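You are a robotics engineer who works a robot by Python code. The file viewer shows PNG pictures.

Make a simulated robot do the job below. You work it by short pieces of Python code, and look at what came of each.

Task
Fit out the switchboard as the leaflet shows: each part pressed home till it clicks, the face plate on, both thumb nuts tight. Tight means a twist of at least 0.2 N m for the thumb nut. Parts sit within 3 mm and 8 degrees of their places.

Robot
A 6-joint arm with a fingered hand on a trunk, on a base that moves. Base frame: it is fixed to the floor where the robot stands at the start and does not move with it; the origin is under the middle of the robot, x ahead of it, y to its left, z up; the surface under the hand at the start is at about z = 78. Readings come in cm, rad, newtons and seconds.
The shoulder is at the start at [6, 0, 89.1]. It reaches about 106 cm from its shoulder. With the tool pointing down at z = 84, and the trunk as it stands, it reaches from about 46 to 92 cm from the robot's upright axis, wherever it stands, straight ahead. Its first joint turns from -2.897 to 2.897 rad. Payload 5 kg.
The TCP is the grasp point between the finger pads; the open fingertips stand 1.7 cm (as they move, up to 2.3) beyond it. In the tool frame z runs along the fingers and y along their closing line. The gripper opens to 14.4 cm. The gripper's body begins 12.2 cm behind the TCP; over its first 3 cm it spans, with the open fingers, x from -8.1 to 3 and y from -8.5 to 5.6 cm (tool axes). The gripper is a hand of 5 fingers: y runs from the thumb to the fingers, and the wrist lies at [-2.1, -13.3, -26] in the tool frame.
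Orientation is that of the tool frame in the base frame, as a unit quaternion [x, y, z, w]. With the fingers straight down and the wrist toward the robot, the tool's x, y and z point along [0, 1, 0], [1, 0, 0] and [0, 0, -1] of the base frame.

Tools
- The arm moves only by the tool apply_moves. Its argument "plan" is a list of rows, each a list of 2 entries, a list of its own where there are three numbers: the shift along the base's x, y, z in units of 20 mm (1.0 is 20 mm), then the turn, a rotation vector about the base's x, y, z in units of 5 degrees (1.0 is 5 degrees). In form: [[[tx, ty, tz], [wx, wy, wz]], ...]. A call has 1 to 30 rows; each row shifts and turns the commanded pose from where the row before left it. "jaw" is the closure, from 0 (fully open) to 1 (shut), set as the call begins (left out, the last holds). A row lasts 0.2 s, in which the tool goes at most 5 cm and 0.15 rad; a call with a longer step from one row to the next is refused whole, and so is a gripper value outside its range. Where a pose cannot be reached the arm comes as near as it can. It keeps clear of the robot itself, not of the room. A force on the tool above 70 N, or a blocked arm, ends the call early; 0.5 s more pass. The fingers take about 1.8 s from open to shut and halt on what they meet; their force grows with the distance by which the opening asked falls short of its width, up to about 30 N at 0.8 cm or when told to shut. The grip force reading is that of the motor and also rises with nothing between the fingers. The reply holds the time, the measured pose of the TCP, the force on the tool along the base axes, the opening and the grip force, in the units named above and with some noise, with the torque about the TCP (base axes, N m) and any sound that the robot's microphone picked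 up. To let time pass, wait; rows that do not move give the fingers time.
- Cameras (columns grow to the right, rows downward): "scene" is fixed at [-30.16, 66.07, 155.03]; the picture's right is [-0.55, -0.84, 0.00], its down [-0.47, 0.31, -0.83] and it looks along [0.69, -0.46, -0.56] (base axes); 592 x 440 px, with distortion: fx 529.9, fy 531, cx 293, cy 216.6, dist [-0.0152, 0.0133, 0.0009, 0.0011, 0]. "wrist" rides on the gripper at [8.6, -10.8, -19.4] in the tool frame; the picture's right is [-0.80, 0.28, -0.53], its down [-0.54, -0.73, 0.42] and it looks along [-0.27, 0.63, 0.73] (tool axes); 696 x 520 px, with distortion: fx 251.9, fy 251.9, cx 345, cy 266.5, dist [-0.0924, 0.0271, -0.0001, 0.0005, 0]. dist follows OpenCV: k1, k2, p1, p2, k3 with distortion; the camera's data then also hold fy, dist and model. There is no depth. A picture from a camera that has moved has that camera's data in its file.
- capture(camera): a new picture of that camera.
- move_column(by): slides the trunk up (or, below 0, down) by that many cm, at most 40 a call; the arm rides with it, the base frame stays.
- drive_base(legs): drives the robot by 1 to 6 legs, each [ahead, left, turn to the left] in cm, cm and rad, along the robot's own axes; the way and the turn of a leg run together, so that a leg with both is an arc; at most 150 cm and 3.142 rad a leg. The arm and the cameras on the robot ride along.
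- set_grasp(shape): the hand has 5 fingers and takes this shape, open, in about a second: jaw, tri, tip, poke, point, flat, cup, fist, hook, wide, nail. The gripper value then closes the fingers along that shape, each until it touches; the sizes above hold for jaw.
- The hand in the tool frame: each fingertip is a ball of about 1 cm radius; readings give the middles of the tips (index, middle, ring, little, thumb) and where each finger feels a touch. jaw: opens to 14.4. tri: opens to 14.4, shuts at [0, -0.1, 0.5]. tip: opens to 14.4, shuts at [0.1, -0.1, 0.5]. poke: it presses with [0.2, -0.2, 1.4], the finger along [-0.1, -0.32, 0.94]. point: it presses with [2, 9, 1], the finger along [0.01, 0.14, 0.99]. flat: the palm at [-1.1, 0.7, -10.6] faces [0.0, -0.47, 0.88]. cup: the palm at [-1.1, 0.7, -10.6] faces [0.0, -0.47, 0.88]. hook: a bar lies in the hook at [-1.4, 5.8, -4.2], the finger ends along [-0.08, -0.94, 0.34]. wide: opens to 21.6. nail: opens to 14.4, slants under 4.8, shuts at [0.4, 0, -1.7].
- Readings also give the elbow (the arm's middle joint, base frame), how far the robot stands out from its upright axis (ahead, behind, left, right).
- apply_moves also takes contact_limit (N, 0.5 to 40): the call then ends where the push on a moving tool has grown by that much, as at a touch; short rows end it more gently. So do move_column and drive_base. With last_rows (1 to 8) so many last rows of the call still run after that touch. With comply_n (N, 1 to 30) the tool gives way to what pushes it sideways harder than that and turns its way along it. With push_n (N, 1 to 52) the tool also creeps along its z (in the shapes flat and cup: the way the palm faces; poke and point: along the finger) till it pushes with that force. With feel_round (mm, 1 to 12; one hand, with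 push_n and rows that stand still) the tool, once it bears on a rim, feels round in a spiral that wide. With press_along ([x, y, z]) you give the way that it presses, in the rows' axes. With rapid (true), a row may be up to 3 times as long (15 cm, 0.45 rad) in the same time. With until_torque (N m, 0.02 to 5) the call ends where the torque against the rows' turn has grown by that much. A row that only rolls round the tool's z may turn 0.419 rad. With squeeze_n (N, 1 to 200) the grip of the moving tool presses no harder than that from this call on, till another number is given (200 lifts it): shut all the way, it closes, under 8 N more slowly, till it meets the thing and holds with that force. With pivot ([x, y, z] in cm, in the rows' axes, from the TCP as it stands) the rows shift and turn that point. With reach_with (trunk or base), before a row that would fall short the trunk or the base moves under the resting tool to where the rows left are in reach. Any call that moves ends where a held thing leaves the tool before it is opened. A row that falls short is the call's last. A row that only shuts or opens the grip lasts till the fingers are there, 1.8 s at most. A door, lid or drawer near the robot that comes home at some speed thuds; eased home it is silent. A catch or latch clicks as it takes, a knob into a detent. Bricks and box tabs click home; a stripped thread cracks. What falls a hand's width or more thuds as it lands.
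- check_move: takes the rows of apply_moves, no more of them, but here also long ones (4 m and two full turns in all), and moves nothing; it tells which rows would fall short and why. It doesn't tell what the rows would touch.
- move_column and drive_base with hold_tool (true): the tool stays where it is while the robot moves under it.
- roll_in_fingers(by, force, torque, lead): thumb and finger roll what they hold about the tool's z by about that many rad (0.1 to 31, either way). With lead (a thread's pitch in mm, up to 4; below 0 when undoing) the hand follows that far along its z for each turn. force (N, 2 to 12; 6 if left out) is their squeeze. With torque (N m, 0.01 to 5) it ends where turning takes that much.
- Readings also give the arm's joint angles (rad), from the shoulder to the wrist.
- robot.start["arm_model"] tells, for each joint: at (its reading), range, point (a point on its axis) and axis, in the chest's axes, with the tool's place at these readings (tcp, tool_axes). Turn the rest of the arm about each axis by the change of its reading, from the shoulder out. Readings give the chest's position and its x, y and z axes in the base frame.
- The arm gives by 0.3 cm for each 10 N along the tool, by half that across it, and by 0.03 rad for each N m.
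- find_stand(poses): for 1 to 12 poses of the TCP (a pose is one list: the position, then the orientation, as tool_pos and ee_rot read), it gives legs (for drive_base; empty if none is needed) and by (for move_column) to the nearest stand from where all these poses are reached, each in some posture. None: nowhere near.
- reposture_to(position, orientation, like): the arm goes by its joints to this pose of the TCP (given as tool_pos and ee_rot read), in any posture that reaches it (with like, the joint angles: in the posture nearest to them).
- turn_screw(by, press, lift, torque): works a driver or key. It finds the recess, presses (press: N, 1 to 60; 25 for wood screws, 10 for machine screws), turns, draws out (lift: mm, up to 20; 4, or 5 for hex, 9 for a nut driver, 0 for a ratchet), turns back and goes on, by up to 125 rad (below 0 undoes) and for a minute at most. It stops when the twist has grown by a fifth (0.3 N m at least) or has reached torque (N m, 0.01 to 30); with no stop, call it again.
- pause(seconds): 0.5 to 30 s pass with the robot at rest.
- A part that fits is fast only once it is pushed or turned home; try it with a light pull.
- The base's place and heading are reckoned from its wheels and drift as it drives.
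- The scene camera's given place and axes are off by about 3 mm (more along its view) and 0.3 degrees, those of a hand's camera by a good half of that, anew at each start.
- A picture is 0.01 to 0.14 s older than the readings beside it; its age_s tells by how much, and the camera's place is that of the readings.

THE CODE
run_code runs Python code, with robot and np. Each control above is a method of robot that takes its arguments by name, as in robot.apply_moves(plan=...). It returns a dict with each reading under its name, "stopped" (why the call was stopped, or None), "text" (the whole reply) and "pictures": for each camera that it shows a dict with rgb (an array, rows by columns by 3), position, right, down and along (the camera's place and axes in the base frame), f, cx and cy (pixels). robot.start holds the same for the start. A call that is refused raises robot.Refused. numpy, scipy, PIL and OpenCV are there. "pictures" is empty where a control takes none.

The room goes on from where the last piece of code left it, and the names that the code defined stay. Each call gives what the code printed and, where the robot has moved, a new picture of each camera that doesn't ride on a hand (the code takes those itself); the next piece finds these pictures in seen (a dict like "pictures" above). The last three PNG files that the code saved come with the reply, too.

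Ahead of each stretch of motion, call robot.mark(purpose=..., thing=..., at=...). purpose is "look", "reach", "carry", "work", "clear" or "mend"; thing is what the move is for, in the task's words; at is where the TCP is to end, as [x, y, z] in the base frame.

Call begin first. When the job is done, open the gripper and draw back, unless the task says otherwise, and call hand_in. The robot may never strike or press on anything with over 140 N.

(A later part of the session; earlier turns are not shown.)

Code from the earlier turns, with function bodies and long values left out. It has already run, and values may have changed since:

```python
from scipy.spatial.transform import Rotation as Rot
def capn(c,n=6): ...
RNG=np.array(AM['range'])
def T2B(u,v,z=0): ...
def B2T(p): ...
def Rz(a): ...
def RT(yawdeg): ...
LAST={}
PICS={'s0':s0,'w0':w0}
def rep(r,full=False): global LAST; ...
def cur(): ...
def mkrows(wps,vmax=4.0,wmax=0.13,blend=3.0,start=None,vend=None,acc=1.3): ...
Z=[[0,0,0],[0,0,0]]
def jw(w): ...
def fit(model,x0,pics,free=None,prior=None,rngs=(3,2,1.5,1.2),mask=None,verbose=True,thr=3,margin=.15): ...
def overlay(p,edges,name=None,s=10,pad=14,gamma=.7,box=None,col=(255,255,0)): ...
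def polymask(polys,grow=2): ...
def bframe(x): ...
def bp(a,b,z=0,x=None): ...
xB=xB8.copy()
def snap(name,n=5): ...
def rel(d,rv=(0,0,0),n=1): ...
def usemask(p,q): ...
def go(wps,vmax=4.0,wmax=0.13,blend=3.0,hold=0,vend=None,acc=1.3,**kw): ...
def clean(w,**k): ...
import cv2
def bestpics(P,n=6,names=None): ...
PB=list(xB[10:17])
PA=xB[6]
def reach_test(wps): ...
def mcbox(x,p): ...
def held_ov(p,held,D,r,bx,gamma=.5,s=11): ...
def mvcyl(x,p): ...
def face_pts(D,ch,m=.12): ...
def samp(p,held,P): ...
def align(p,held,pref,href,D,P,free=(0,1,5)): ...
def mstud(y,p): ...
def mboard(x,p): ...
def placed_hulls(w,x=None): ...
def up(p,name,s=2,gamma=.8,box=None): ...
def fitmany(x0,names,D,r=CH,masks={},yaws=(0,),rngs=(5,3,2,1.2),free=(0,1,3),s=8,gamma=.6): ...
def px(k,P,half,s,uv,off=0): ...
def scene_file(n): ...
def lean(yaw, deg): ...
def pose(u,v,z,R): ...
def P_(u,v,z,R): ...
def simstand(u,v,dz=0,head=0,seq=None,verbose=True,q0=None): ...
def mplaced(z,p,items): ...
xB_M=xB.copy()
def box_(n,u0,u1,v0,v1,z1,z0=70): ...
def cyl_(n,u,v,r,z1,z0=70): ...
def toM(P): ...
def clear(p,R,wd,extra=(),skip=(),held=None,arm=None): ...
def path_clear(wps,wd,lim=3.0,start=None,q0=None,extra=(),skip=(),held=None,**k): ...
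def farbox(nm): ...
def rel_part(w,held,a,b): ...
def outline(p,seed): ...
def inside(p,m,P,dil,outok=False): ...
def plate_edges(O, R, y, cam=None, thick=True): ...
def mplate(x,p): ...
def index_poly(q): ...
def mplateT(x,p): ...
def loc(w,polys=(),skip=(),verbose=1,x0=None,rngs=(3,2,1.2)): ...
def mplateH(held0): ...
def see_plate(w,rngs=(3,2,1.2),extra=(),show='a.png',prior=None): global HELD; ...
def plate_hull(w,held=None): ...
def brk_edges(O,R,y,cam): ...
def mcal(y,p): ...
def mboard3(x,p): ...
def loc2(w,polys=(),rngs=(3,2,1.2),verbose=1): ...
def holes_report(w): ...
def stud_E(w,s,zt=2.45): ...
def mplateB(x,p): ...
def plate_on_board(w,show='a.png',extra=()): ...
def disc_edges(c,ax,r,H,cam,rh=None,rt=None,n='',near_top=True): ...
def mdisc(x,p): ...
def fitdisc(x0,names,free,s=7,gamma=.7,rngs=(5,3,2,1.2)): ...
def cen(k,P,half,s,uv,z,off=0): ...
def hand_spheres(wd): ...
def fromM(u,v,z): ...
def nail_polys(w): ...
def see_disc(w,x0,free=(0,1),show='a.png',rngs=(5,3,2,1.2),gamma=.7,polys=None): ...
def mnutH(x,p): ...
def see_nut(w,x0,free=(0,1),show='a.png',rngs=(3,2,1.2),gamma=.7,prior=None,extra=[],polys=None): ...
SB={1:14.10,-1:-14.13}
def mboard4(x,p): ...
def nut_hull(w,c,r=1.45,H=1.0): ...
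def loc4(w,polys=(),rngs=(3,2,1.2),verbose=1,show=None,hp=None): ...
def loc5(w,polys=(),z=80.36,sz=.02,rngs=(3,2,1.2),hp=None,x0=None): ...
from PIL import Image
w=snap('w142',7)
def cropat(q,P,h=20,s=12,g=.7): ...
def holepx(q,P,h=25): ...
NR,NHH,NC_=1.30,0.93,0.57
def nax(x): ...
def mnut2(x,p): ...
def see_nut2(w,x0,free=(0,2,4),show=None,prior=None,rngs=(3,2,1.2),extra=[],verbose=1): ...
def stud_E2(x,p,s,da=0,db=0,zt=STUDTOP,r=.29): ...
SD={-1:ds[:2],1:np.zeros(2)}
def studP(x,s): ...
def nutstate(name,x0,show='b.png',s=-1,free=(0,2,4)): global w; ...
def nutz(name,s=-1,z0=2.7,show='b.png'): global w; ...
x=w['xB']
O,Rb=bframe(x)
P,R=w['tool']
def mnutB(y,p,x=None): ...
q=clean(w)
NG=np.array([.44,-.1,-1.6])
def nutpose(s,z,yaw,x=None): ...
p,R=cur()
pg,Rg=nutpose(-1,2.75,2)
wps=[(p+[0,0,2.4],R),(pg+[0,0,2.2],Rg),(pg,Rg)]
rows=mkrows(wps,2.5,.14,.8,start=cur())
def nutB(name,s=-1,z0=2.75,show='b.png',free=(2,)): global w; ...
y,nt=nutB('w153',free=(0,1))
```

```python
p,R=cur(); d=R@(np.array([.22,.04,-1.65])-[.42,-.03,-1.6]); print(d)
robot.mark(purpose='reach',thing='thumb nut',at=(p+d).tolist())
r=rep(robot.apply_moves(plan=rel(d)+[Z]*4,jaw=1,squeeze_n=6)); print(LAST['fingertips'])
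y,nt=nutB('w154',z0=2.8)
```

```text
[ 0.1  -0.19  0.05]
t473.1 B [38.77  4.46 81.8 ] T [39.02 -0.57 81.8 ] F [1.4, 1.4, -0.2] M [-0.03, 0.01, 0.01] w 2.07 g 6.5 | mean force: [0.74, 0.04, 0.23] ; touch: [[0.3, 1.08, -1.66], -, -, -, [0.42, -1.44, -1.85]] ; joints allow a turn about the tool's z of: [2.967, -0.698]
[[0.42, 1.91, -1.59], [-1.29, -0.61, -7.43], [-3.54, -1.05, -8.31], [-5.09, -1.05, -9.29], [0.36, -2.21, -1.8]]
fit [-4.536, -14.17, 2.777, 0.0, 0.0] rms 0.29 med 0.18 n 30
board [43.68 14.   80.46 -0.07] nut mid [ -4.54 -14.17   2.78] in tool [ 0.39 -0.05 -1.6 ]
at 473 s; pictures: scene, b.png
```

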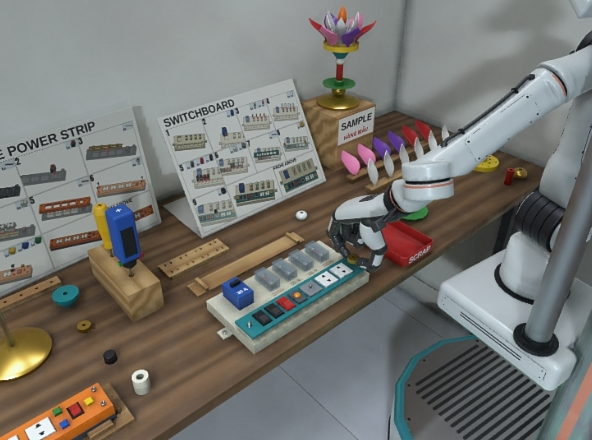

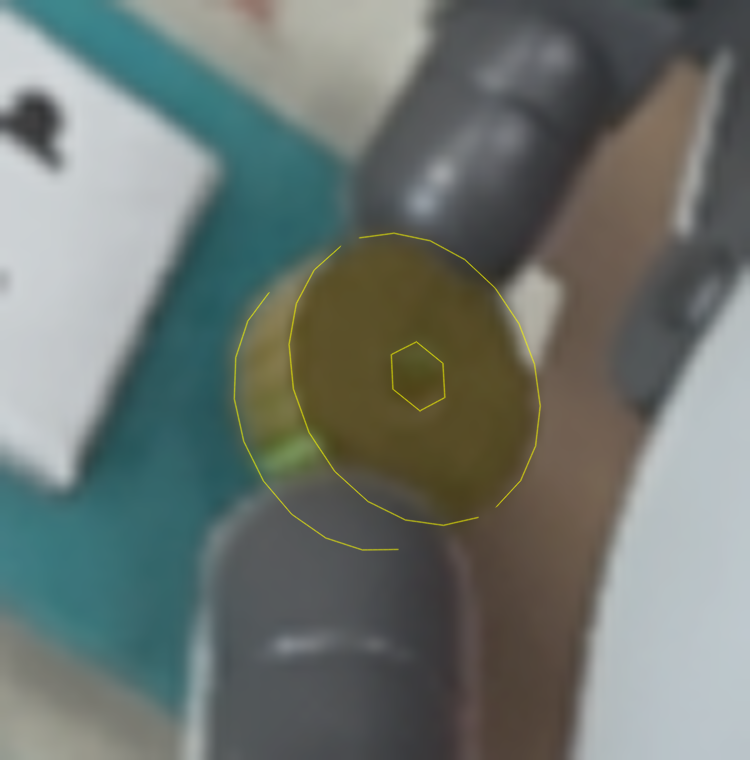

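```python
robot.mark(purpose='work',thing='thumb nut',at=(cur()[0]+[0,0,-.05]).tolist())
r=rep(robot.roll_in_fingers(by=3.5,lead=1.0,force=8)); print(r['text'][-120:]); print(LAST['fingertips'])
y,nt=nutB('w155',z0=2.72)
```

```text
t487.7 B [38.75  4.45 81.82] T [39.   -0.58 81.82] F [-0.1, -0.1, -0.2] M [0.02, 0.0, 0.01] w 2.64 g 0.0 | fingers rolled: 3.491 ; strokes: 7
6]
chest axes: [[1.0, 0.0049, 0.0001], [-0.0049, 1.0, -0.0012], [-0.0001, 0.0012, 1.0]]
fingers rolled: 3.491
strokes: 7
[[1.26, 2.23, -1.56], [-1.14, -0.47, -6.41], [-3.45, -1.02, -7.45], [-5.05, -1.27, -8.49], [-0.52, -2.62, -1.82]]
fit [-4.536, -14.17, 2.698, 0.0, 0.0] rms 0.35 med 0.19 n 64
board [43.68 13.99 80.45 -0.07] nut mid [ -4.54 -14.17   2.7 ] in tool [ 0.38 -0.02 -1.49]
at 488 s; pictures: scene, b.png
```

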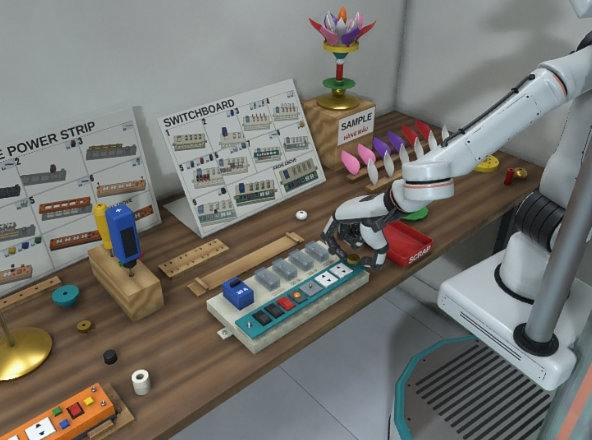

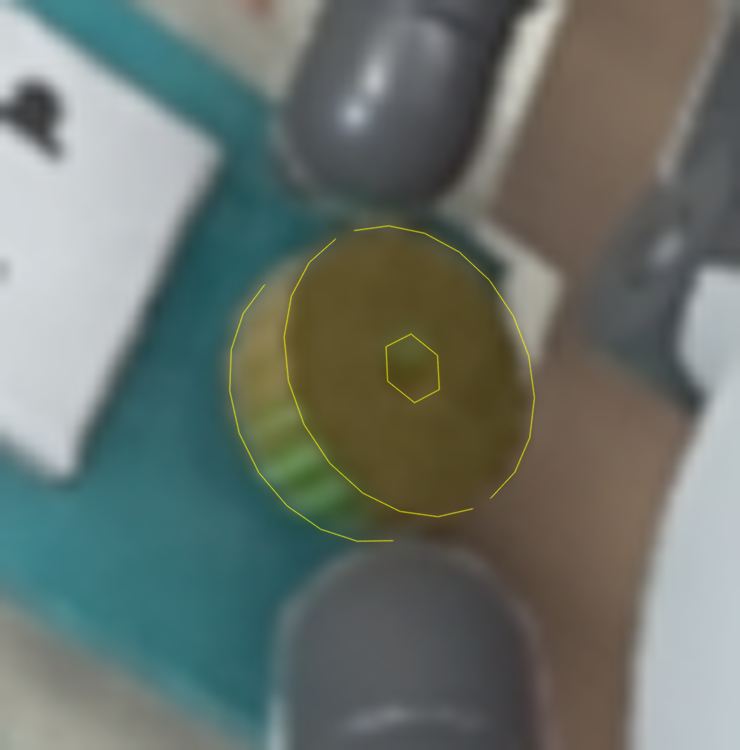

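```python
robot.mark(purpose='work',thing='thumb nut',at=(cur()[0]+[0,0,-.35]).tolist())
r=rep(robot.roll_in_fingers(by=14.5,lead=1.5,force=8)); print(r['text'][-160:]); print(LAST['fingertips'])
y,nt=nutB('w156',z0=2.42)
```

```text
t561.9 B [38.91  4.3  81.14] T [39.14 -0.75 81.14] F [-1.1, 0.1, 3.9] M [0.05, -0.1, -0.01] w 2.96 g 0.1 | mean force: [-0.56, -0.17, 3.34] ; touch: [[0.89, 1.67, -0.75], -, -, -, -] ; fingers rolled: 14.486 ; strokes: 25
]
chest position: [13.46, -35.48, 89.06]
chest axes: [[1.0, 0.0049, 0.0003], [-0.0049, 1.0, -0.0011], [-0.0003, 0.0011, 1.0]]
fingers rolled: 14.486
strokes: 25
[[0.31, 2.32, -1.66], [-1.13, -0.26, -8.39], [-3.47, -0.68, -9.14], [-5.27, -0.78, -10.04], [0.18, -2.67, -1.9]]
fit [-4.536, -14.17, 2.4, 0.0, 0.0] rms 0.35 med 0.25 n 54
board [43.58 13.95 80.49 -0.16] nut mid [ -4.54 -14.17   2.4 ] in tool [ 0.44 -0.06 -1.8 ]
at 562 s; pictures: scene, b.png
```

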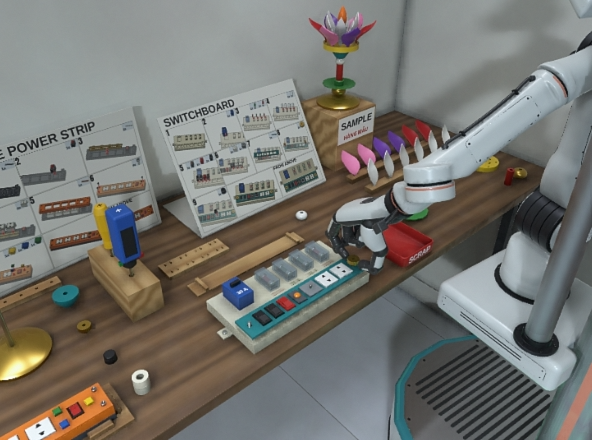

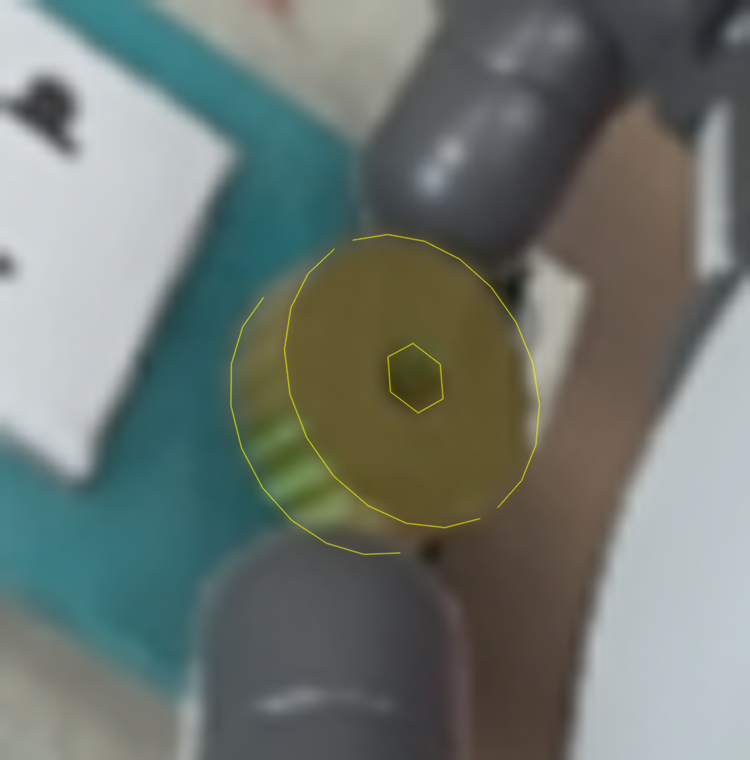

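```python
robot.mark(purpose='work',thing='thumb nut',at=(cur()[0]+[0,0,.35]).tolist())
r=rep(robot.apply_moves(plan=rel([0,0,.48])))
r=rep(robot.roll_in_fingers(by=6.5,force=8)); print(r['text'][-160:]); print(LAST['fingertips'])
y,nt=nutB('w157',z0=2.32)
```

```text
t562.6 B [38.91  4.3  81.43] T [39.14 -0.75 81.43] F [0.2, 0.7, 0.4] M [0.01, -0.02, -0.02] w 3.05 g 0.0 | joints allow a turn about the tool's z of: [2.967, -0.698]
t569.8 B [38.88  4.39 81.55] T [39.12 -0.65 81.55] F [0.5, -0.9, 0.3] M [0.03, -0.04, 0.0] w 2.63 g 0.0 | mean force: [0.35, -0.81, -0.1] ; fingers rolled: 1.03 ; strokes: 2 ; stopped: it turns too hard, or the strokes slip, at about 0.18 N m
49, 0.0001], [-0.0049, 1.0, -0.0012], [-0.0001, 0.0012, 1.0]]
fingers rolled: 1.03
strokes: 2
stopped: it turns too hard, or the strokes slip, at about 0.18 N m
[[0.42, 2.36, -1.6], [-1.17, -0.34, -7.34], [-3.46, -0.9, -8.42], [-5.23, -0.93, -9.37], [0.32, -2.84, -1.71]]
fit [-4.536, -14.17, 2.398, 0.0, 0.0] rms 0.37 med 0.30 n 65
board [43.7  13.97 80.39  0.  ] nut mid [ -4.54 -14.17   2.4 ] in tool [ 0.41 -0.05 -1.28]
at 570 s; pictures: scene, b.png
```

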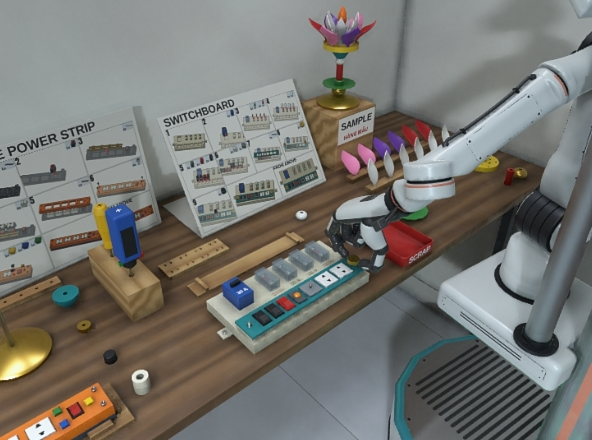

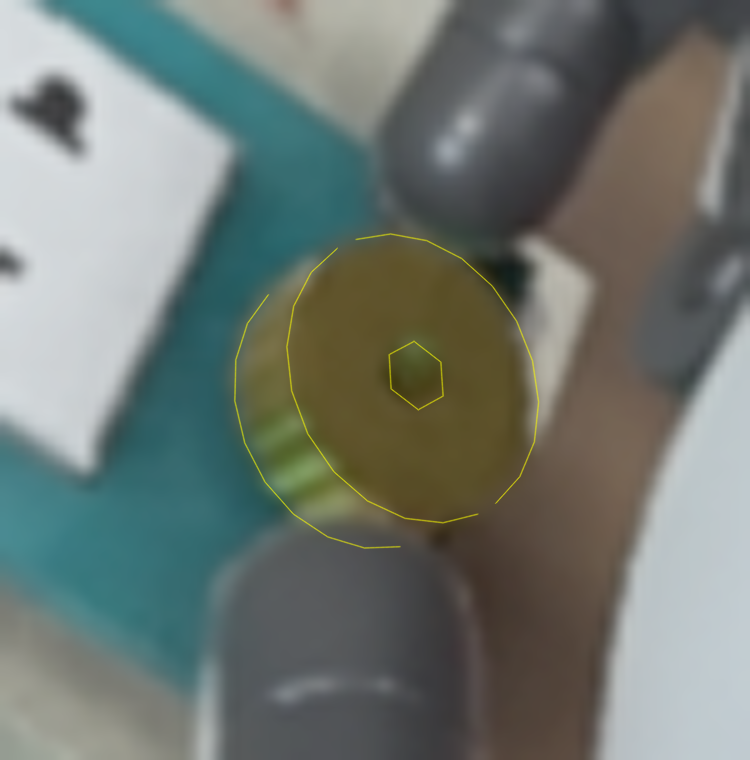

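```python
p,R=cur(); piv=(R@nt).tolist(); d=R@(nt-[.42,-.06,-1.47])
robot.mark(purpose='work',thing='thumb nut',at=(p+d).tolist())
r=rep(robot.apply_moves(plan=rel(d,[0,0,10],2),pivot=piv))
r=rep(robot.apply_moves(plan=[Z]*3,jaw=1,squeeze_n=20)); print(LAST['fingertips'])
p,R=cur(); piv=(R@np.array([.42,-.06,-1.47])).tolist()
r=rep(robot.apply_moves(plan=rel([0,0,0],[0,0,-32],16),pivot=piv,until_torque=0.3)); print(LAST['fingertips'])
print('yaw',np.degrees(np.arctan2(*(bframe(xB)[1].T@cur()[1][:,1])[[1,0]])))
```

```text
t570.6 B [38.95  4.42 81.28] T [39.19 -0.63 81.28] F [-0.5, -0.4, 0.2] M [0.04, 0.02, 0.0] w 3.07 g 0.1 | joints allow a turn about the tool's z of: [3.142, -0.524]
t572.3 B [38.97  4.38 81.24] T [39.21 -0.68 81.24] F [1.4, -1.4, -0.2] M [0.05, 0.0, 0.0] w 1.87 g 20.4 | mean force: [0.59, -0.46, 0.11] ; touch: [[0.4, 1.08, -1.61], -, -, -, [0.43, -1.4, -1.8]] ; joints allow a turn about the tool's z of: [3.142, -0.524]
[[0.49, 1.8, -1.5], [-1.21, -0.49, -7.91], [-3.49, -1.02, -8.85], [-5.16, -0.86, -9.71], [0.37, -2.19, -1.79]]
t576.2 B [38.8   4.3  81.44] T [39.03 -0.73 81.44] F [1.8, -1.8, 0.1] M [0.06, -0.04, 0.15] w 1.8 g 20.0 | touch: [[0.29, 1.07, -1.56], -, -, -, [0.41, -1.43, -1.79]] ; joints allow a turn about the tool's z of: [2.443, -1.047]
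[[0.41, 1.83, -1.51], [-1.24, -0.33, -8.32], [-3.47, -0.61, -9.3], [-5.31, -0.72, -10.03], [0.26, -2.26, -1.87]]
yaw -19.02161492160107
at 576 s; pictures: scene
```

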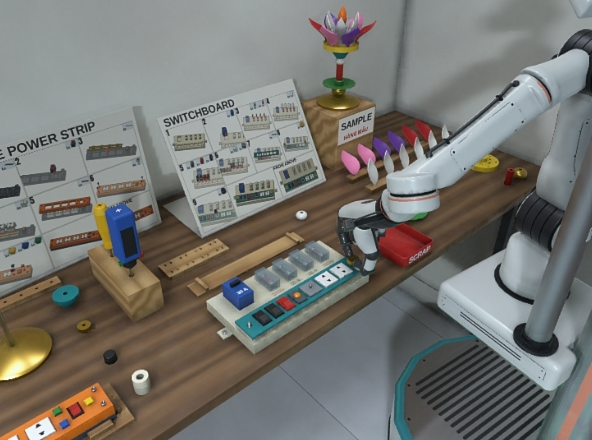

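```python
for i in range(2):
    r=robot.pause(seconds=.5); print(r['moment'],r.get('mean force'),r['width'])
y,nt=nutB('w158',z0=2.35)
```

```text
[0.02, -0.02, 0.17] [2.32, -0.82, -0.05] 1.8
[0.04, -0.02, 0.16] [2.66, -0.28, -0.15] 1.8
fit [-4.536, -14.17, 2.519, 0.0, 0.0] rms 0.33 med 0.20 n 36
board [43.69 14.02 80.53 -0.19] nut mid [ -4.54 -14.17   2.52] in tool [ 0.5  -0.08 -1.59]
at 577 s; pictures: scene, b.png
```

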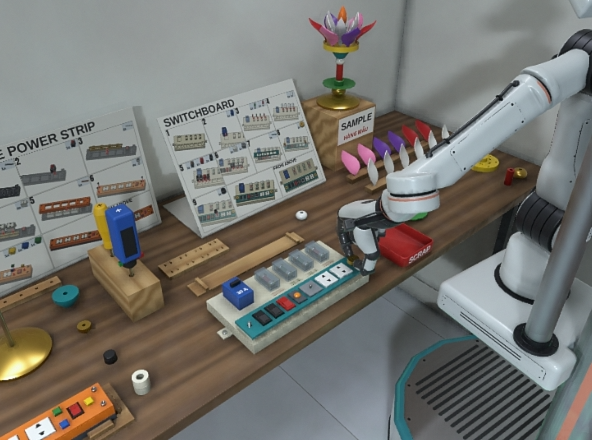

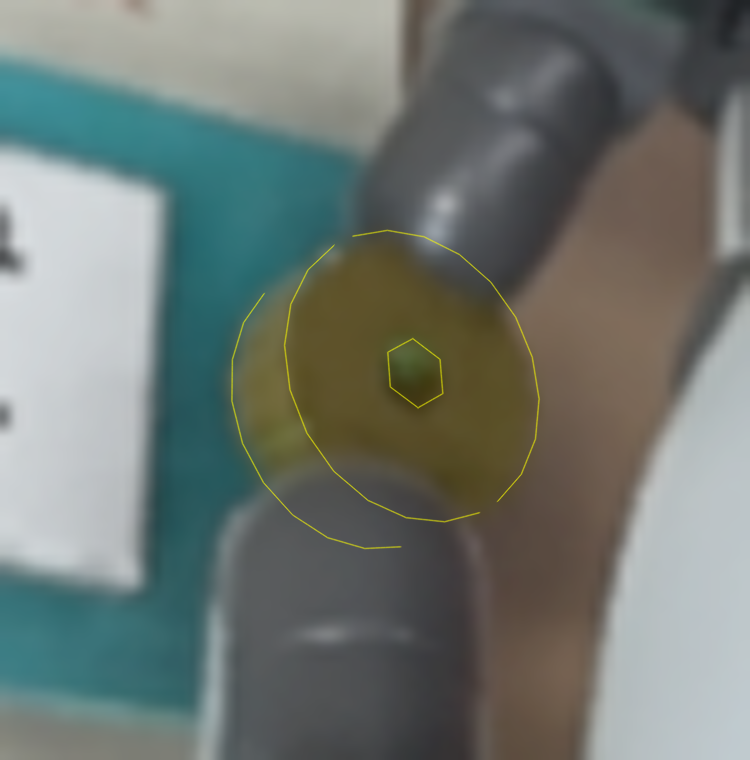

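```python
p,R=cur(); piv=(R@np.array([.42,-.06,-1.47])).tolist()
robot.mark(purpose='work',thing='thumb nut',at=p.tolist())
r=rep(robot.apply_moves(plan=rel([.06,-.02,0],[0,0,-20],10),pivot=piv,until_torque=0.14)); print(LAST['fingertips'])
print('yaw',np.degrees(np.arctan2(*(bframe(xB)[1].T@cur()[1][:,1])[[1,0]])))
r=robot.pause(seconds=.5); print(r['moment'],r.get('mean force'),r['width'])
y,nt=nutB('w159',z0=2.35)
```

```text
t580.3 B [38.62  4.34 81.36] T [38.86 -0.67 81.36] F [-2.2, -1.7, -0.3] M [0.01, -0.08, 0.3] w 1.81 g 19.9 | touch: [[0.32, 1.07, -1.6], -, -, -, [0.36, -1.49, -1.83]] ; joints allow a turn about the tool's z of: [2.094, -1.396]
[[0.41, 1.83, -1.51], [-1.24, -0.33, -8.32], [-3.47, -0.61, -9.3], [-5.31, -0.72, -10.03], [0.14, -2.16, -1.88]]
yaw -38.6891635918437
[0.01, -0.07, 0.3] [-2.64, -1.48, 0.19] 1.81
fit [-4.536, -14.17, 2.511, 0.0, 0.0] rms 0.37 med 0.22 n 32
board [43.65 13.8  80.28 -0.24] nut mid [ -4.54 -14.17   2.51] in tool [ 0.32  0.   -1.34]
at 581 s; pictures: scene, b.png
```

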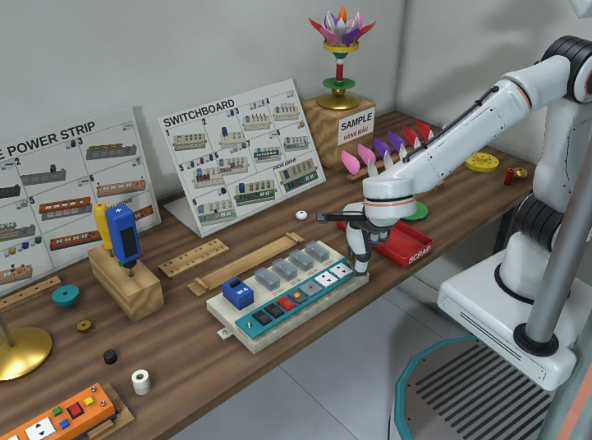

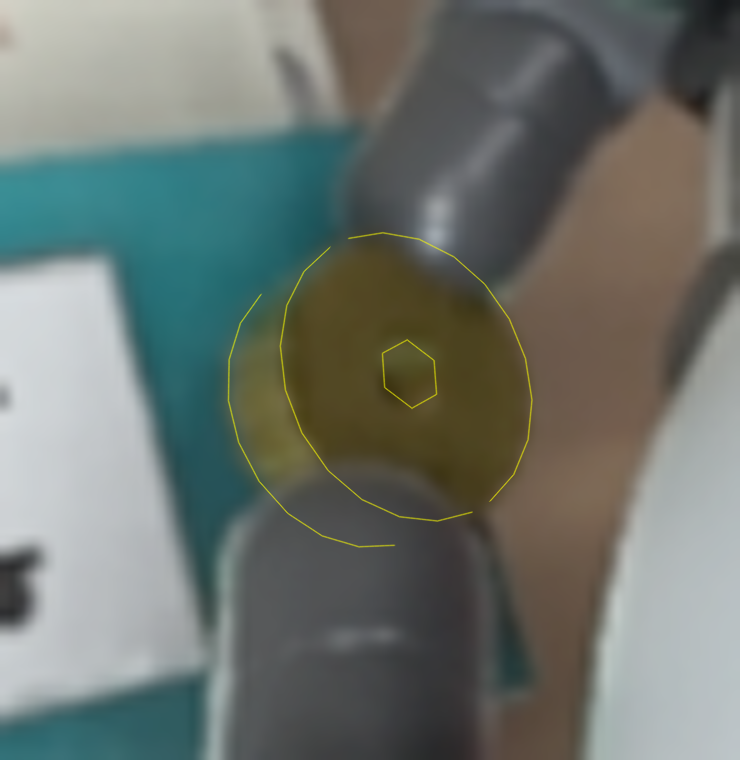

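```python
print(xB_M[:4], B2T(bp(PA,SB[1],2.4)),B2T(bp(PA,PB[4],2.4)),B2T(bp(PA,SB[1],2.4,xB_M)),B2T(bp(PA,PB[4],2.4,xB_M)))
PK=T2B(51.4,51.07,79)
L=bestpics(PK,16); ims=[]
for d,k,uv in L:
    v=PK-PICS[k]['position']; el=np.degrees(np.arcsin(-v[2]/np.linalg.norm(v)))
    im=cropat(PICS[k],PK,h=28,s=5,g=.55); print(k,d,uv,round(el),B2T(PICS[k]['position']).round(0))
    if im is not None: im=im.copy(); cv2.putText(im,k,(3,14),0,.5,(255,255,255),1); ims.append(im)
ims=ims[:12]
while len(ims)%4: ims.append(np.zeros_like(ims[0]))
Image.fromarray(np.vstack([np.hstack(ims[i:i+4]) for i in range(0,len(ims),4)])).save('a.png')
Image.fromarray(cv2.resize(capn('scene',5)['rgb'].astype(np.uint8),None,fx=2,fy=2,interpolation=cv2.INTER_CUBIC)).save('b.png')
```

```text
[43.11 14.57 80.32  0.08] [39.16 28.06 82.83] [39.12 12.3  82.83] [38.58 28.67 82.72] [38.61 12.91 82.72]
w65 25.5 [304.0, 393.0] 66 [ 42.  46. 102.]
w18 31.0 [89.0, 131.0] 43 [ 35.  35. 100.]
w17 31.1 [89.0, 128.0] 43 [ 35.  35. 100.]
w20 31.1 [88.0, 129.0] 43 [ 35.  35. 100.]
w12 31.3 [90.0, 133.0] 43 [ 35.  35. 100.]
w13 31.3 [90.0, 134.0] 42 [ 35.  35. 100.]
w11 31.4 [91.0, 132.0] 43 [ 35.  35. 100.]
w19 31.6 [87.0, 136.0] 44 [ 35.  35. 101.]
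w10 31.9 [89.0, 138.0] 45 [ 35.  35. 101.]
w16 31.9 [89.0, 139.0] 45 [ 35.  35. 101.]
w9 31.9 [89.0, 138.0] 45 [ 35.  35. 101.]
w14 32.0 [92.0, 139.0] 44 [ 35.  35. 101.]
w8 32.3 [92.0, 145.0] 46 [ 35.  35. 102.]
w15 32.7 [90.0, 146.0] 45 [ 35.  35. 102.]
w7 35.2 [99.0, 179.0] 51 [ 35.  36. 106.]
w95 36.8 [179.0, 118.0] 38 [ 28.  34. 102.]
at 581 s; pictures: a.png, b.png
```

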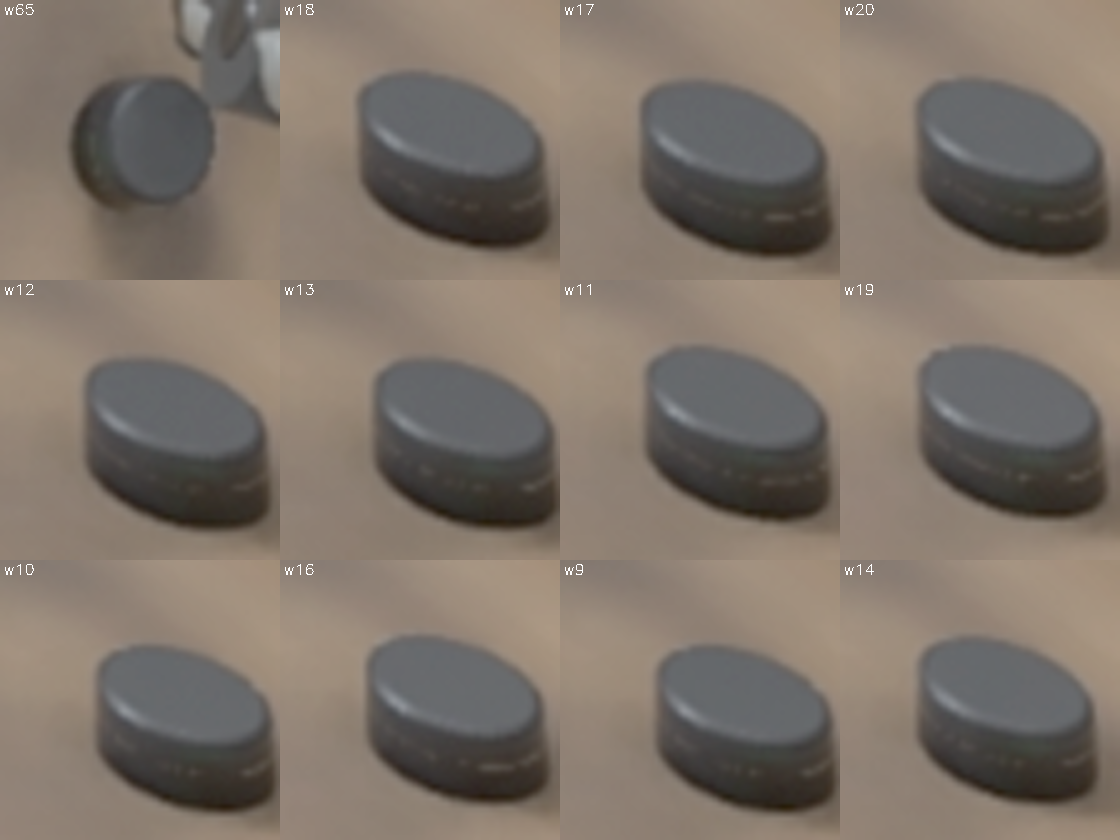

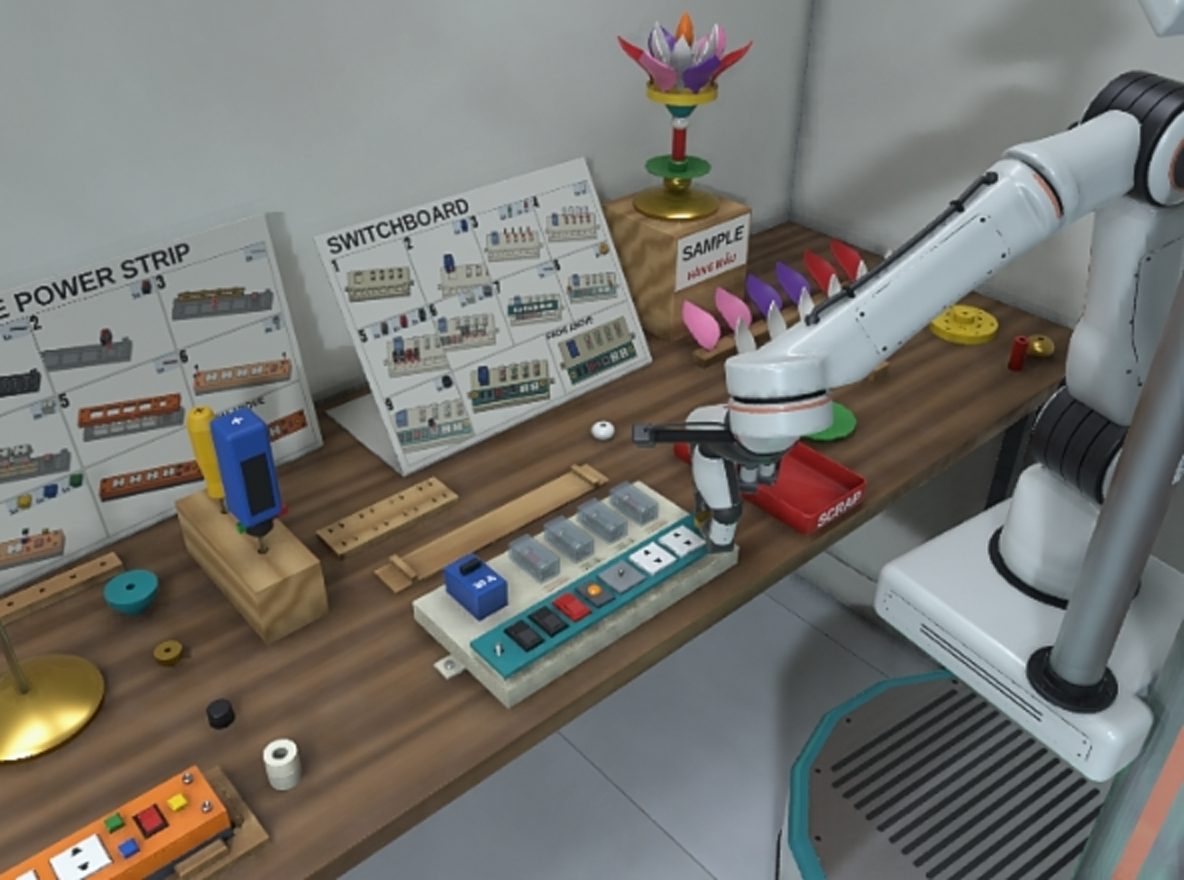

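```python
def NP(P,yaw,off=NG): R=RT(yaw); return (np.array(P)-R@off,R)
nutL=fromM(61.55,51.8,79.15); knob=fromM(51.4,51.07,79.1); stL=bp(PA,SB[1],2.4); dim=bp(PA,PB[4],3.0)
print(B2T(nutL),B2T(knob))
def seq(yn,yk,yd):
    return [('upR',NP(bp(PA,-14,8),-20)),('nutL+',NP(nutL+[0,0,8],yn)),('nutL',NP(nutL,yn)),('mid',NP(nutL+[-8,-5,8],yn)),('stL',NP(stL,0)),('stL25',NP(stL,27)),('stL-25',NP(stL,-25)),('knob+',NP(knob+[0,0,8],yk)),('knob',NP(knob,yk)),('dim+',NP(dim+[0,0,4],yd)),('dim',NP(dim,yd))][1:]
for u,v in ((-3,0),(-3,-4),(-6,2),(-8,8),(-11,15)):
    print('stand',u,v); simstand(u,v,0,0,seq(-10,0,-20),q0=np.array([.9,.5,0,1.0,.9,1.1,.5]))
print(RNG)
```

```text
[62.22 51.1  79.26] [52.07 50.41 79.21]
stand -3 0
nutL+  [-0.97  0.79  0.87 -0.98  1.39  0.77] e0.0 min|q6| 1.39 maxq4 0.87 elbow [ 21.  20. 111.] wrist [ 49.  51. 112.]
nutL   [-0.97  0.82  1.02 -0.97  1.21  0.95] e0.0 min|q6| 1.21 maxq4 1.02 elbow [ 22.  20. 111.] wrist [ 49.  51. 104.]
mid    [-1.04  0.48  1.35 -1.    1.26  0.99] e0.0 min|q6| 1.21 maxq4 1.35 elbow [ 15.  15. 119.] wrist [ 40.  47. 112.]
stL    [-0.98 -0.18  2.28 -0.97  0.85  1.13] e0.0 min|q6| 0.85 maxq4 2.28 elbow [  1.  -3. 125.] wrist [ 26.  25. 107.]
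stL25  [-0.8  -0.24  2.34 -0.43  0.49  0.32] e0.0 min|q6| 0.49 maxq4 2.34 elbow [ -1.  -4. 125.] wrist [ 29.  20. 107.]
stL-25 [-1.07 -0.05  2.15 -1.09  1.23  1.44] e0.0 min|q6| 0.55 maxq4 2.33 elbow [  4.   1. 125.] wrist [ 26.  31. 107.]
knob+  [-1.06  0.48  1.36 -0.94  1.15  0.89] e0.0 min|q6| 1.14 maxq4 2.07 elbow [ 15.  15. 119.] wrist [ 39.  48. 112.]
knob   [-1.06  0.54  1.47 -0.97  0.99  1.07] e0.0 min|q6| 0.99 maxq4 1.47 elbow [ 16.  17. 117.] wrist [ 39.  48. 104.]
dim+   [-0.71 -0.46  2.39 -0.95  1.06  0.99] e0.0 min|q6| 0.96 maxq4 2.39 elbow [ -7.  -8. 123.] wrist [ 26.  14. 112.]
dim    [-0.71 -0.42  2.46 -0.98  0.95  1.12] e0.0 min|q6| 0.95 maxq4 2.46 elbow [ -6.  -7. 123.] wrist [ 26.  14. 108.]
stand -3 -4
nutL+  [-1.01  0.96  0.57 -1.03  1.55  0.67] e0.0 min|q6| 1.55 maxq4 0.57 elbow [ 23.  19. 106.] wrist [ 49.  51. 112.]
nutL   [-1.01  0.95  0.79 -0.99  1.33  0.87] e0.0 min|q6| 1.33 maxq4 0.79 elbow [ 23.  19. 107.] wrist [ 49.  51. 104.]
mid    [-1.08  0.59  1.2  -1.02  1.34  0.96] e0.0 min|q6| 1.31 maxq4 1.20 elbow [ 16.  14. 117.] wrist [ 40.  47. 112.]
stL    [-1.05 -0.09  2.2  -1.    0.89  1.18] e0.0 min|q6| 0.89 maxq4 2.20 elbow [  3.  -4. 125.] wrist [ 26.  25. 107.]
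stL25  [-0.89 -0.16  2.27 -0.55  0.52  0.48] e0.0 min|q6| 0.52 maxq4 2.27 elbow [  2.  -6. 125.] wrist [ 29.  20. 107.]
stL-25 [-1.13  0.04  2.05 -1.1   1.27  1.46] e0.0 min|q6| 0.59 maxq4 2.26 elbow [  6.  -0. 124.] wrist [ 26.  31. 107.]
knob+  [-1.1   0.59  1.2  -0.95  1.23  0.86] e0.0 min|q6| 1.21 maxq4 1.97 elbow [ 16.  14. 117.] wrist [ 39.  48. 112.]
knob   [-1.1   0.64  1.32 -0.97  1.07  1.04] e0.0 min|q6| 1.07 maxq4 1.32 elbow [ 17.  15. 115.] wrist [ 39.  48. 104.]
dim+   [-0.83 -0.38  2.34 -1.    1.12  1.09] e0.0 min|q6| 1.02 maxq4 2.34 elbow [ -4. -11. 123.] wrist [ 26.  14. 112.]
dim    [-0.83 -0.34  2.41 -1.02  1.02  1.21] e0.0 min|q6| 1.02 maxq4 2.41 elbow [ -3. -10. 124.] wrist [ 26.  14. 108.]
stand -6 2
nutL+  [-0.92  0.82  0.82 -0.96  1.38  0.72] e0.0 min|q6| 1.38 maxq4 0.82 elbow [ 20.  22. 111.] wrist [ 49.  51. 112.]
nutL   [-0.92  0.84  0.98 -0.95  1.19  0.89] e0.0 min|q6| 1.19 maxq4 0.98 elbow [ 20.  22. 110.] wrist [ 49.  51. 104.]
mid    [-0.98  0.5   1.34 -0.98  1.22  0.94] e0.0 min|q6| 1.19 maxq4 1.34 elbow [ 13.  16. 118.] wrist [ 40.  47. 112.]
stL    [-0.88 -0.16  2.26 -0.93  0.78  1.05] e0.0 min|q6| 0.78 maxq4 2.26 elbow [ -1.   0. 125.] wrist [ 26.  25. 107.]
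stL25  [-0.7  -0.2   2.3  -0.28  0.46  0.11] e0.0 min|q6| 0.46 maxq4 2.30 elbow [ -3.  -1. 125.] wrist [ 29.  20. 107.]
stL-25 [-0.98 -0.04  2.14 -1.08  1.16  1.39] e0.0 min|q6| 0.51 maxq4 2.30 elbow [  2.   3. 125.] wrist [ 26.  31. 107.]
knob+  [-1.    0.49  1.34 -0.91  1.11  0.84] e0.0 min|q6| 1.10 maxq4 2.06 elbow [ 13.  17. 119.] wrist [ 39.  48. 112.]
knob   [-1.    0.55  1.45 -0.94  0.95  1.02] e0.0 min|q6| 0.95 maxq4 1.45 elbow [ 14.  18. 117.] wrist [ 39.  48. 104.]
dim+   [-0.6  -0.41  2.36 -0.9   0.97  0.91] e0.0 min|q6| 0.91 maxq4 2.36 elbow [ -9.  -4. 123.] wrist [ 26.  14. 112.]
dim    [-0.6  -0.37  2.43 -0.94  0.86  1.05] e0.0 min|q6| 0.86 maxq4 2.43 elbow [ -8.  -3. 124.] wrist [ 26.  14. 108.]
stand -8 8
nutL+  [-0.84  0.7   1.01 -0.91  1.24  0.73] e0.0 min|q6| 1.24 maxq4 1.01 elbow [ 18.  24. 114.] wrist [ 49.  51. 112.]
nutL   [-0.84  0.74  1.14 -0.92  1.07  0.9 ] e0.0 min|q6| 1.07 maxq4 1.14 elbow [ 18.  25. 113.] wrist [ 49.  51. 104.]
mid    [-0.88  0.41  1.46 -0.94  1.11  0.92] e0.0 min|q6| 1.07 maxq4 1.46 elbow [ 11.  19. 120.] wrist [ 40.  47. 112.]
stL    [-0.71 -0.22  2.32 -0.82  0.67  0.87] e0.0 min|q6| 0.67 maxq4 2.32 elbow [ -5.   5. 125.] wrist [ 26.  25. 107.]
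stL25  [-0.52 -0.23  2.33  0.01  0.46 -0.3 ] e0.0 min|q6| 0.46 maxq4 2.34 elbow [ -6.   6. 125.] wrist [ 29.  20. 107.]
stL-25 [-0.84 -0.12  2.22 -1.06  1.05  1.32] e0.0 min|q6| 0.46 maxq4 2.34 elbow [ -2.   7. 125.] wrist [ 26.  31. 107.]
knob+  [-0.91  0.4   1.48 -0.86  1.01  0.81] e0.0 min|q6| 1.00 maxq4 2.14 elbow [ 10.  19. 120.] wrist [ 39.  48. 112.]
knob   [-0.91  0.47  1.58 -0.91  0.85  1.  ] e0.0 min|q6| 0.85 maxq4 1.58 elbow [ 12.  21. 119.] wrist [ 39.  48. 104.]
dim+   [-0.38 -0.42  2.36 -0.76  0.84  0.71] e0.0 min|q6| 0.81 maxq4 2.36 elbow [-13.   5. 123.] wrist [ 26.  14. 112.]
dim    [-0.38 -0.37  2.43 -0.81  0.72  0.84] e0.0 min|q6| 0.72 maxq4 2.43 elbow [-11.   5. 124.] wrist [ 26.  14. 108.]
stand -11 15
nutL+  [-0.73  0.63  1.12 -0.84  1.13  0.68] e0.0 min|q6| 1.13 maxq4 1.12 elbow [ 15.  28. 115.] wrist [ 49.  51. 112.]
nutL   [-0.73  0.68  1.25 -0.87  0.96  0.85] e0.0 min|q6| 0.96 maxq4 1.25 elbow [ 16.  28. 114.] wrist [ 49.  51. 104.]
mid    [-0.76  0.35  1.55 -0.87  1.    0.85] e0.0 min|q6| 0.96 maxq4 1.55 elbow [  8.  23. 121.] wrist [ 40.  47. 112.]
stL    [-0.48 -0.23  2.33 -0.61  0.55  0.57] e0.0 min|q6| 0.55 maxq4 2.33 elbow [ -9.  13. 125.] wrist [ 26.  25. 107.]
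stL25  [-0.29 -0.2   2.3   0.3   0.52 -0.77] e0.0 min|q6| 0.46 maxq4 2.34 elbow [ -8.  14. 125.] wrist [ 29.  20. 107.]
stL-25 [-0.63 -0.16  2.26 -1.    0.91  1.19] e0.0 min|q6| 0.46 maxq4 2.34 elbow [ -7.  13. 125.] wrist [ 26.  31. 107.]
knob+  [-0.78  0.33  1.57 -0.79  0.91  0.72] e0.0 min|q6| 0.88 maxq4 2.19 elbow [  7.  24. 121.] wrist [ 39.  48. 112.]
knob   [-0.78  0.41  1.67 -0.86  0.74  0.92] e0.0 min|q6| 0.74 maxq4 1.67 elbow [  9.  25. 120.] wrist [ 39.  48. 104.]
dim+   [-0.14 -0.35  2.31 -0.56  0.7   0.43] e0.0 min|q6| 0.69 maxq4 2.31 elbow [-14.  14. 124.] wrist [ 26.  14. 112.]
dim    [-0.14 -0.31  2.38 -0.6   0.58  0.55] e0.0 min|q6| 0.58 maxq4 2.38 elbow [-12.  14. 124.] wrist [ 26.  14. 108.]
[[-2.86  2.86]
 [-1.47  2.06]
 [ 0.    0.  ]
 [ 0.03  2.57]
 [-2.86  2.86]
 [-2.86  2.86]
 [-3.    3.  ]]
at 581 s; pictures: none, as the robot has not moved
```

```python
p,R=cur()
robot.mark(purpose='clear',thing='thumb nut',at=(p+[1,1,7]).tolist())
wps=[(p+[0,0,2.2],R),(p+[1,1,7],RT(-10))]
rows=[Z]*2+mkrows(wps,3,.13,1.0,start=(p,R),acc=1.0)
print(len(rows),robot.check_move(plan=rows)['text'][:30])
r=rep(robot.apply_moves(plan=rows,jaw=jw(3.0),squeeze_n=200))
y,nt=nutB('w160',z0=2.4)
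Image.fromarray(cv2.resize(w['rgb'].astype(np.uint8),None,fx=1.6,fy=1.6,interpolation=cv2.INTER_CUBIC)).save('a.png')
```

```text
9 every row is in reach
fingerti
t583.8 B [39.62  5.43 88.26] T [39.99  0.28 88.26] F [0.2, 0.7, 0.5] M [-0.01, 0.02, 0.02] w 3.21 g 0.0 | joints allow a turn about the tool's z of: [2.793, -1.047]
fit [-4.536, -14.17, 2.567, 0.0, 0.0] rms 0.38 med 0.32 n 54
board [43.55 14.06 80.42 -0.18] nut mid [ -4.54 -14.17   2.57] in tool [-0.56 -0.92  5.4 ]
at 584 s; pictures: scene, b.png, a.png
```

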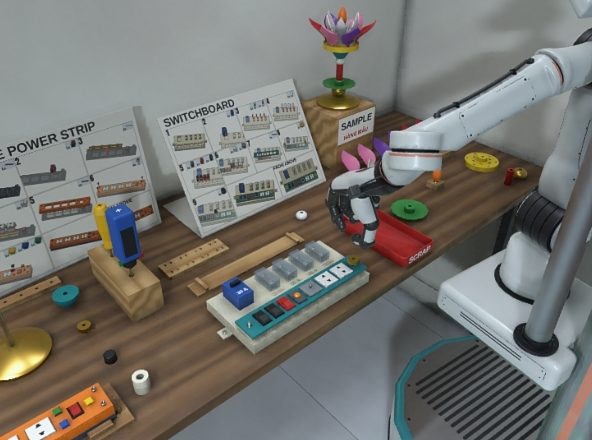

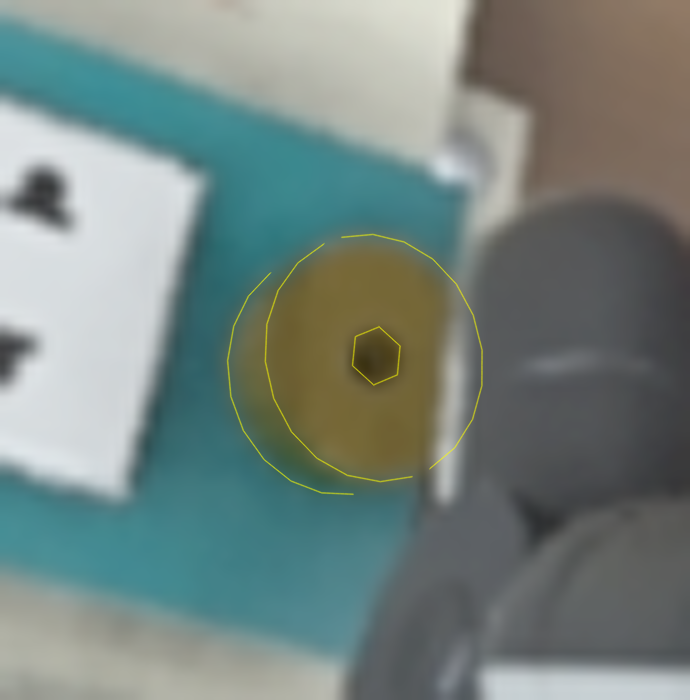

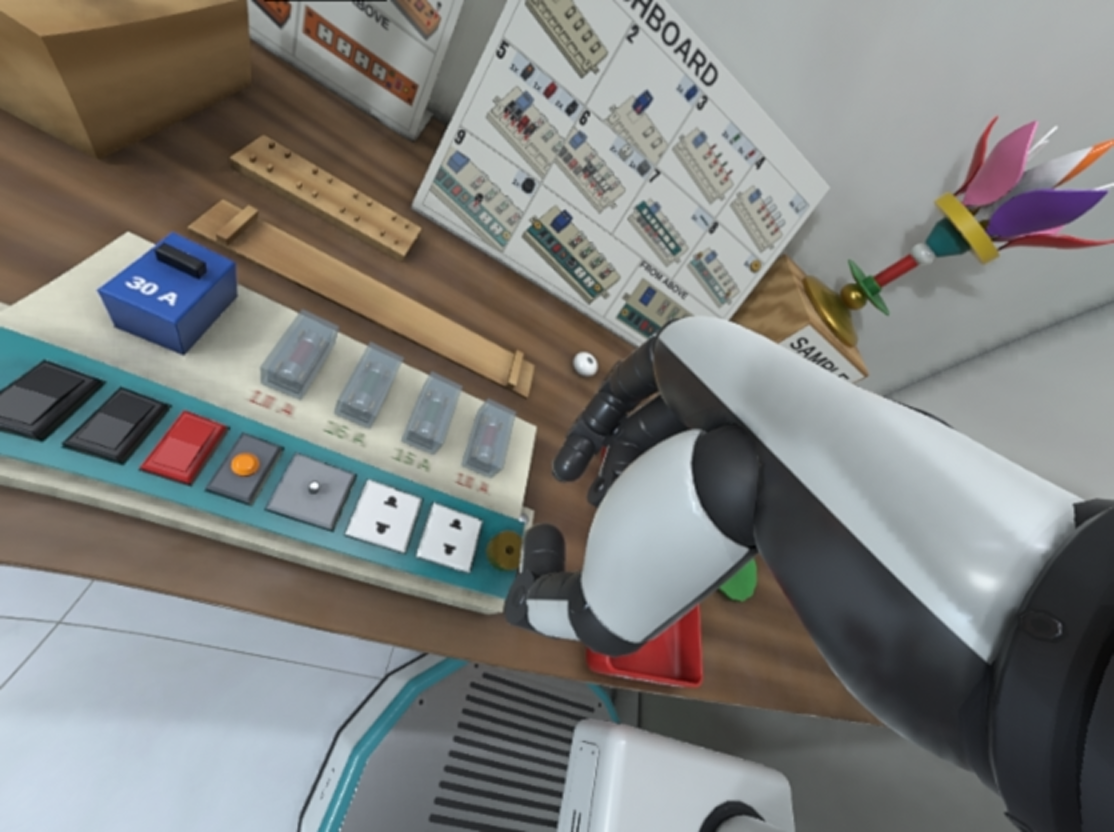

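```python
tgt=T2B(-3.3,-1.5,0)[:2]; x_,y_,h_=LAST['robot x, y, heading']; dv=Rz(-h_)[:2,:2]@(tgt-[x_,y_]); print(tgt,dv)
robot.mark(purpose='reach',thing='thumb nut',at=(cur()[0]+[*(tgt-[x_,y_]),0]).tolist())
r=rep(robot.drive_base(legs=[[float(dv[0]),float(dv[1]),-h_]])); print(r['robot x, y, heading'])
w=snap('w161',7)
Image.fromarray(cv2.resize(w['rgb'].astype(np.uint8),None,fx=1.6,fy=1.6,interpolation=cv2.INTER_CUBIC)).save('a.png')
```

```text
[-3.08 -1.91] [-16.35  33.56]
t586.8 B [24.12 38.68 88.44] T [28.9  35.25 88.44] F [0.6, -0.1, -0.6] M [0.0, 0.0, 0.0] w 3.21 g 0.2 | 
[-2.62, -1.25, -0.004]
at 587 s; pictures: scene, a.png
```

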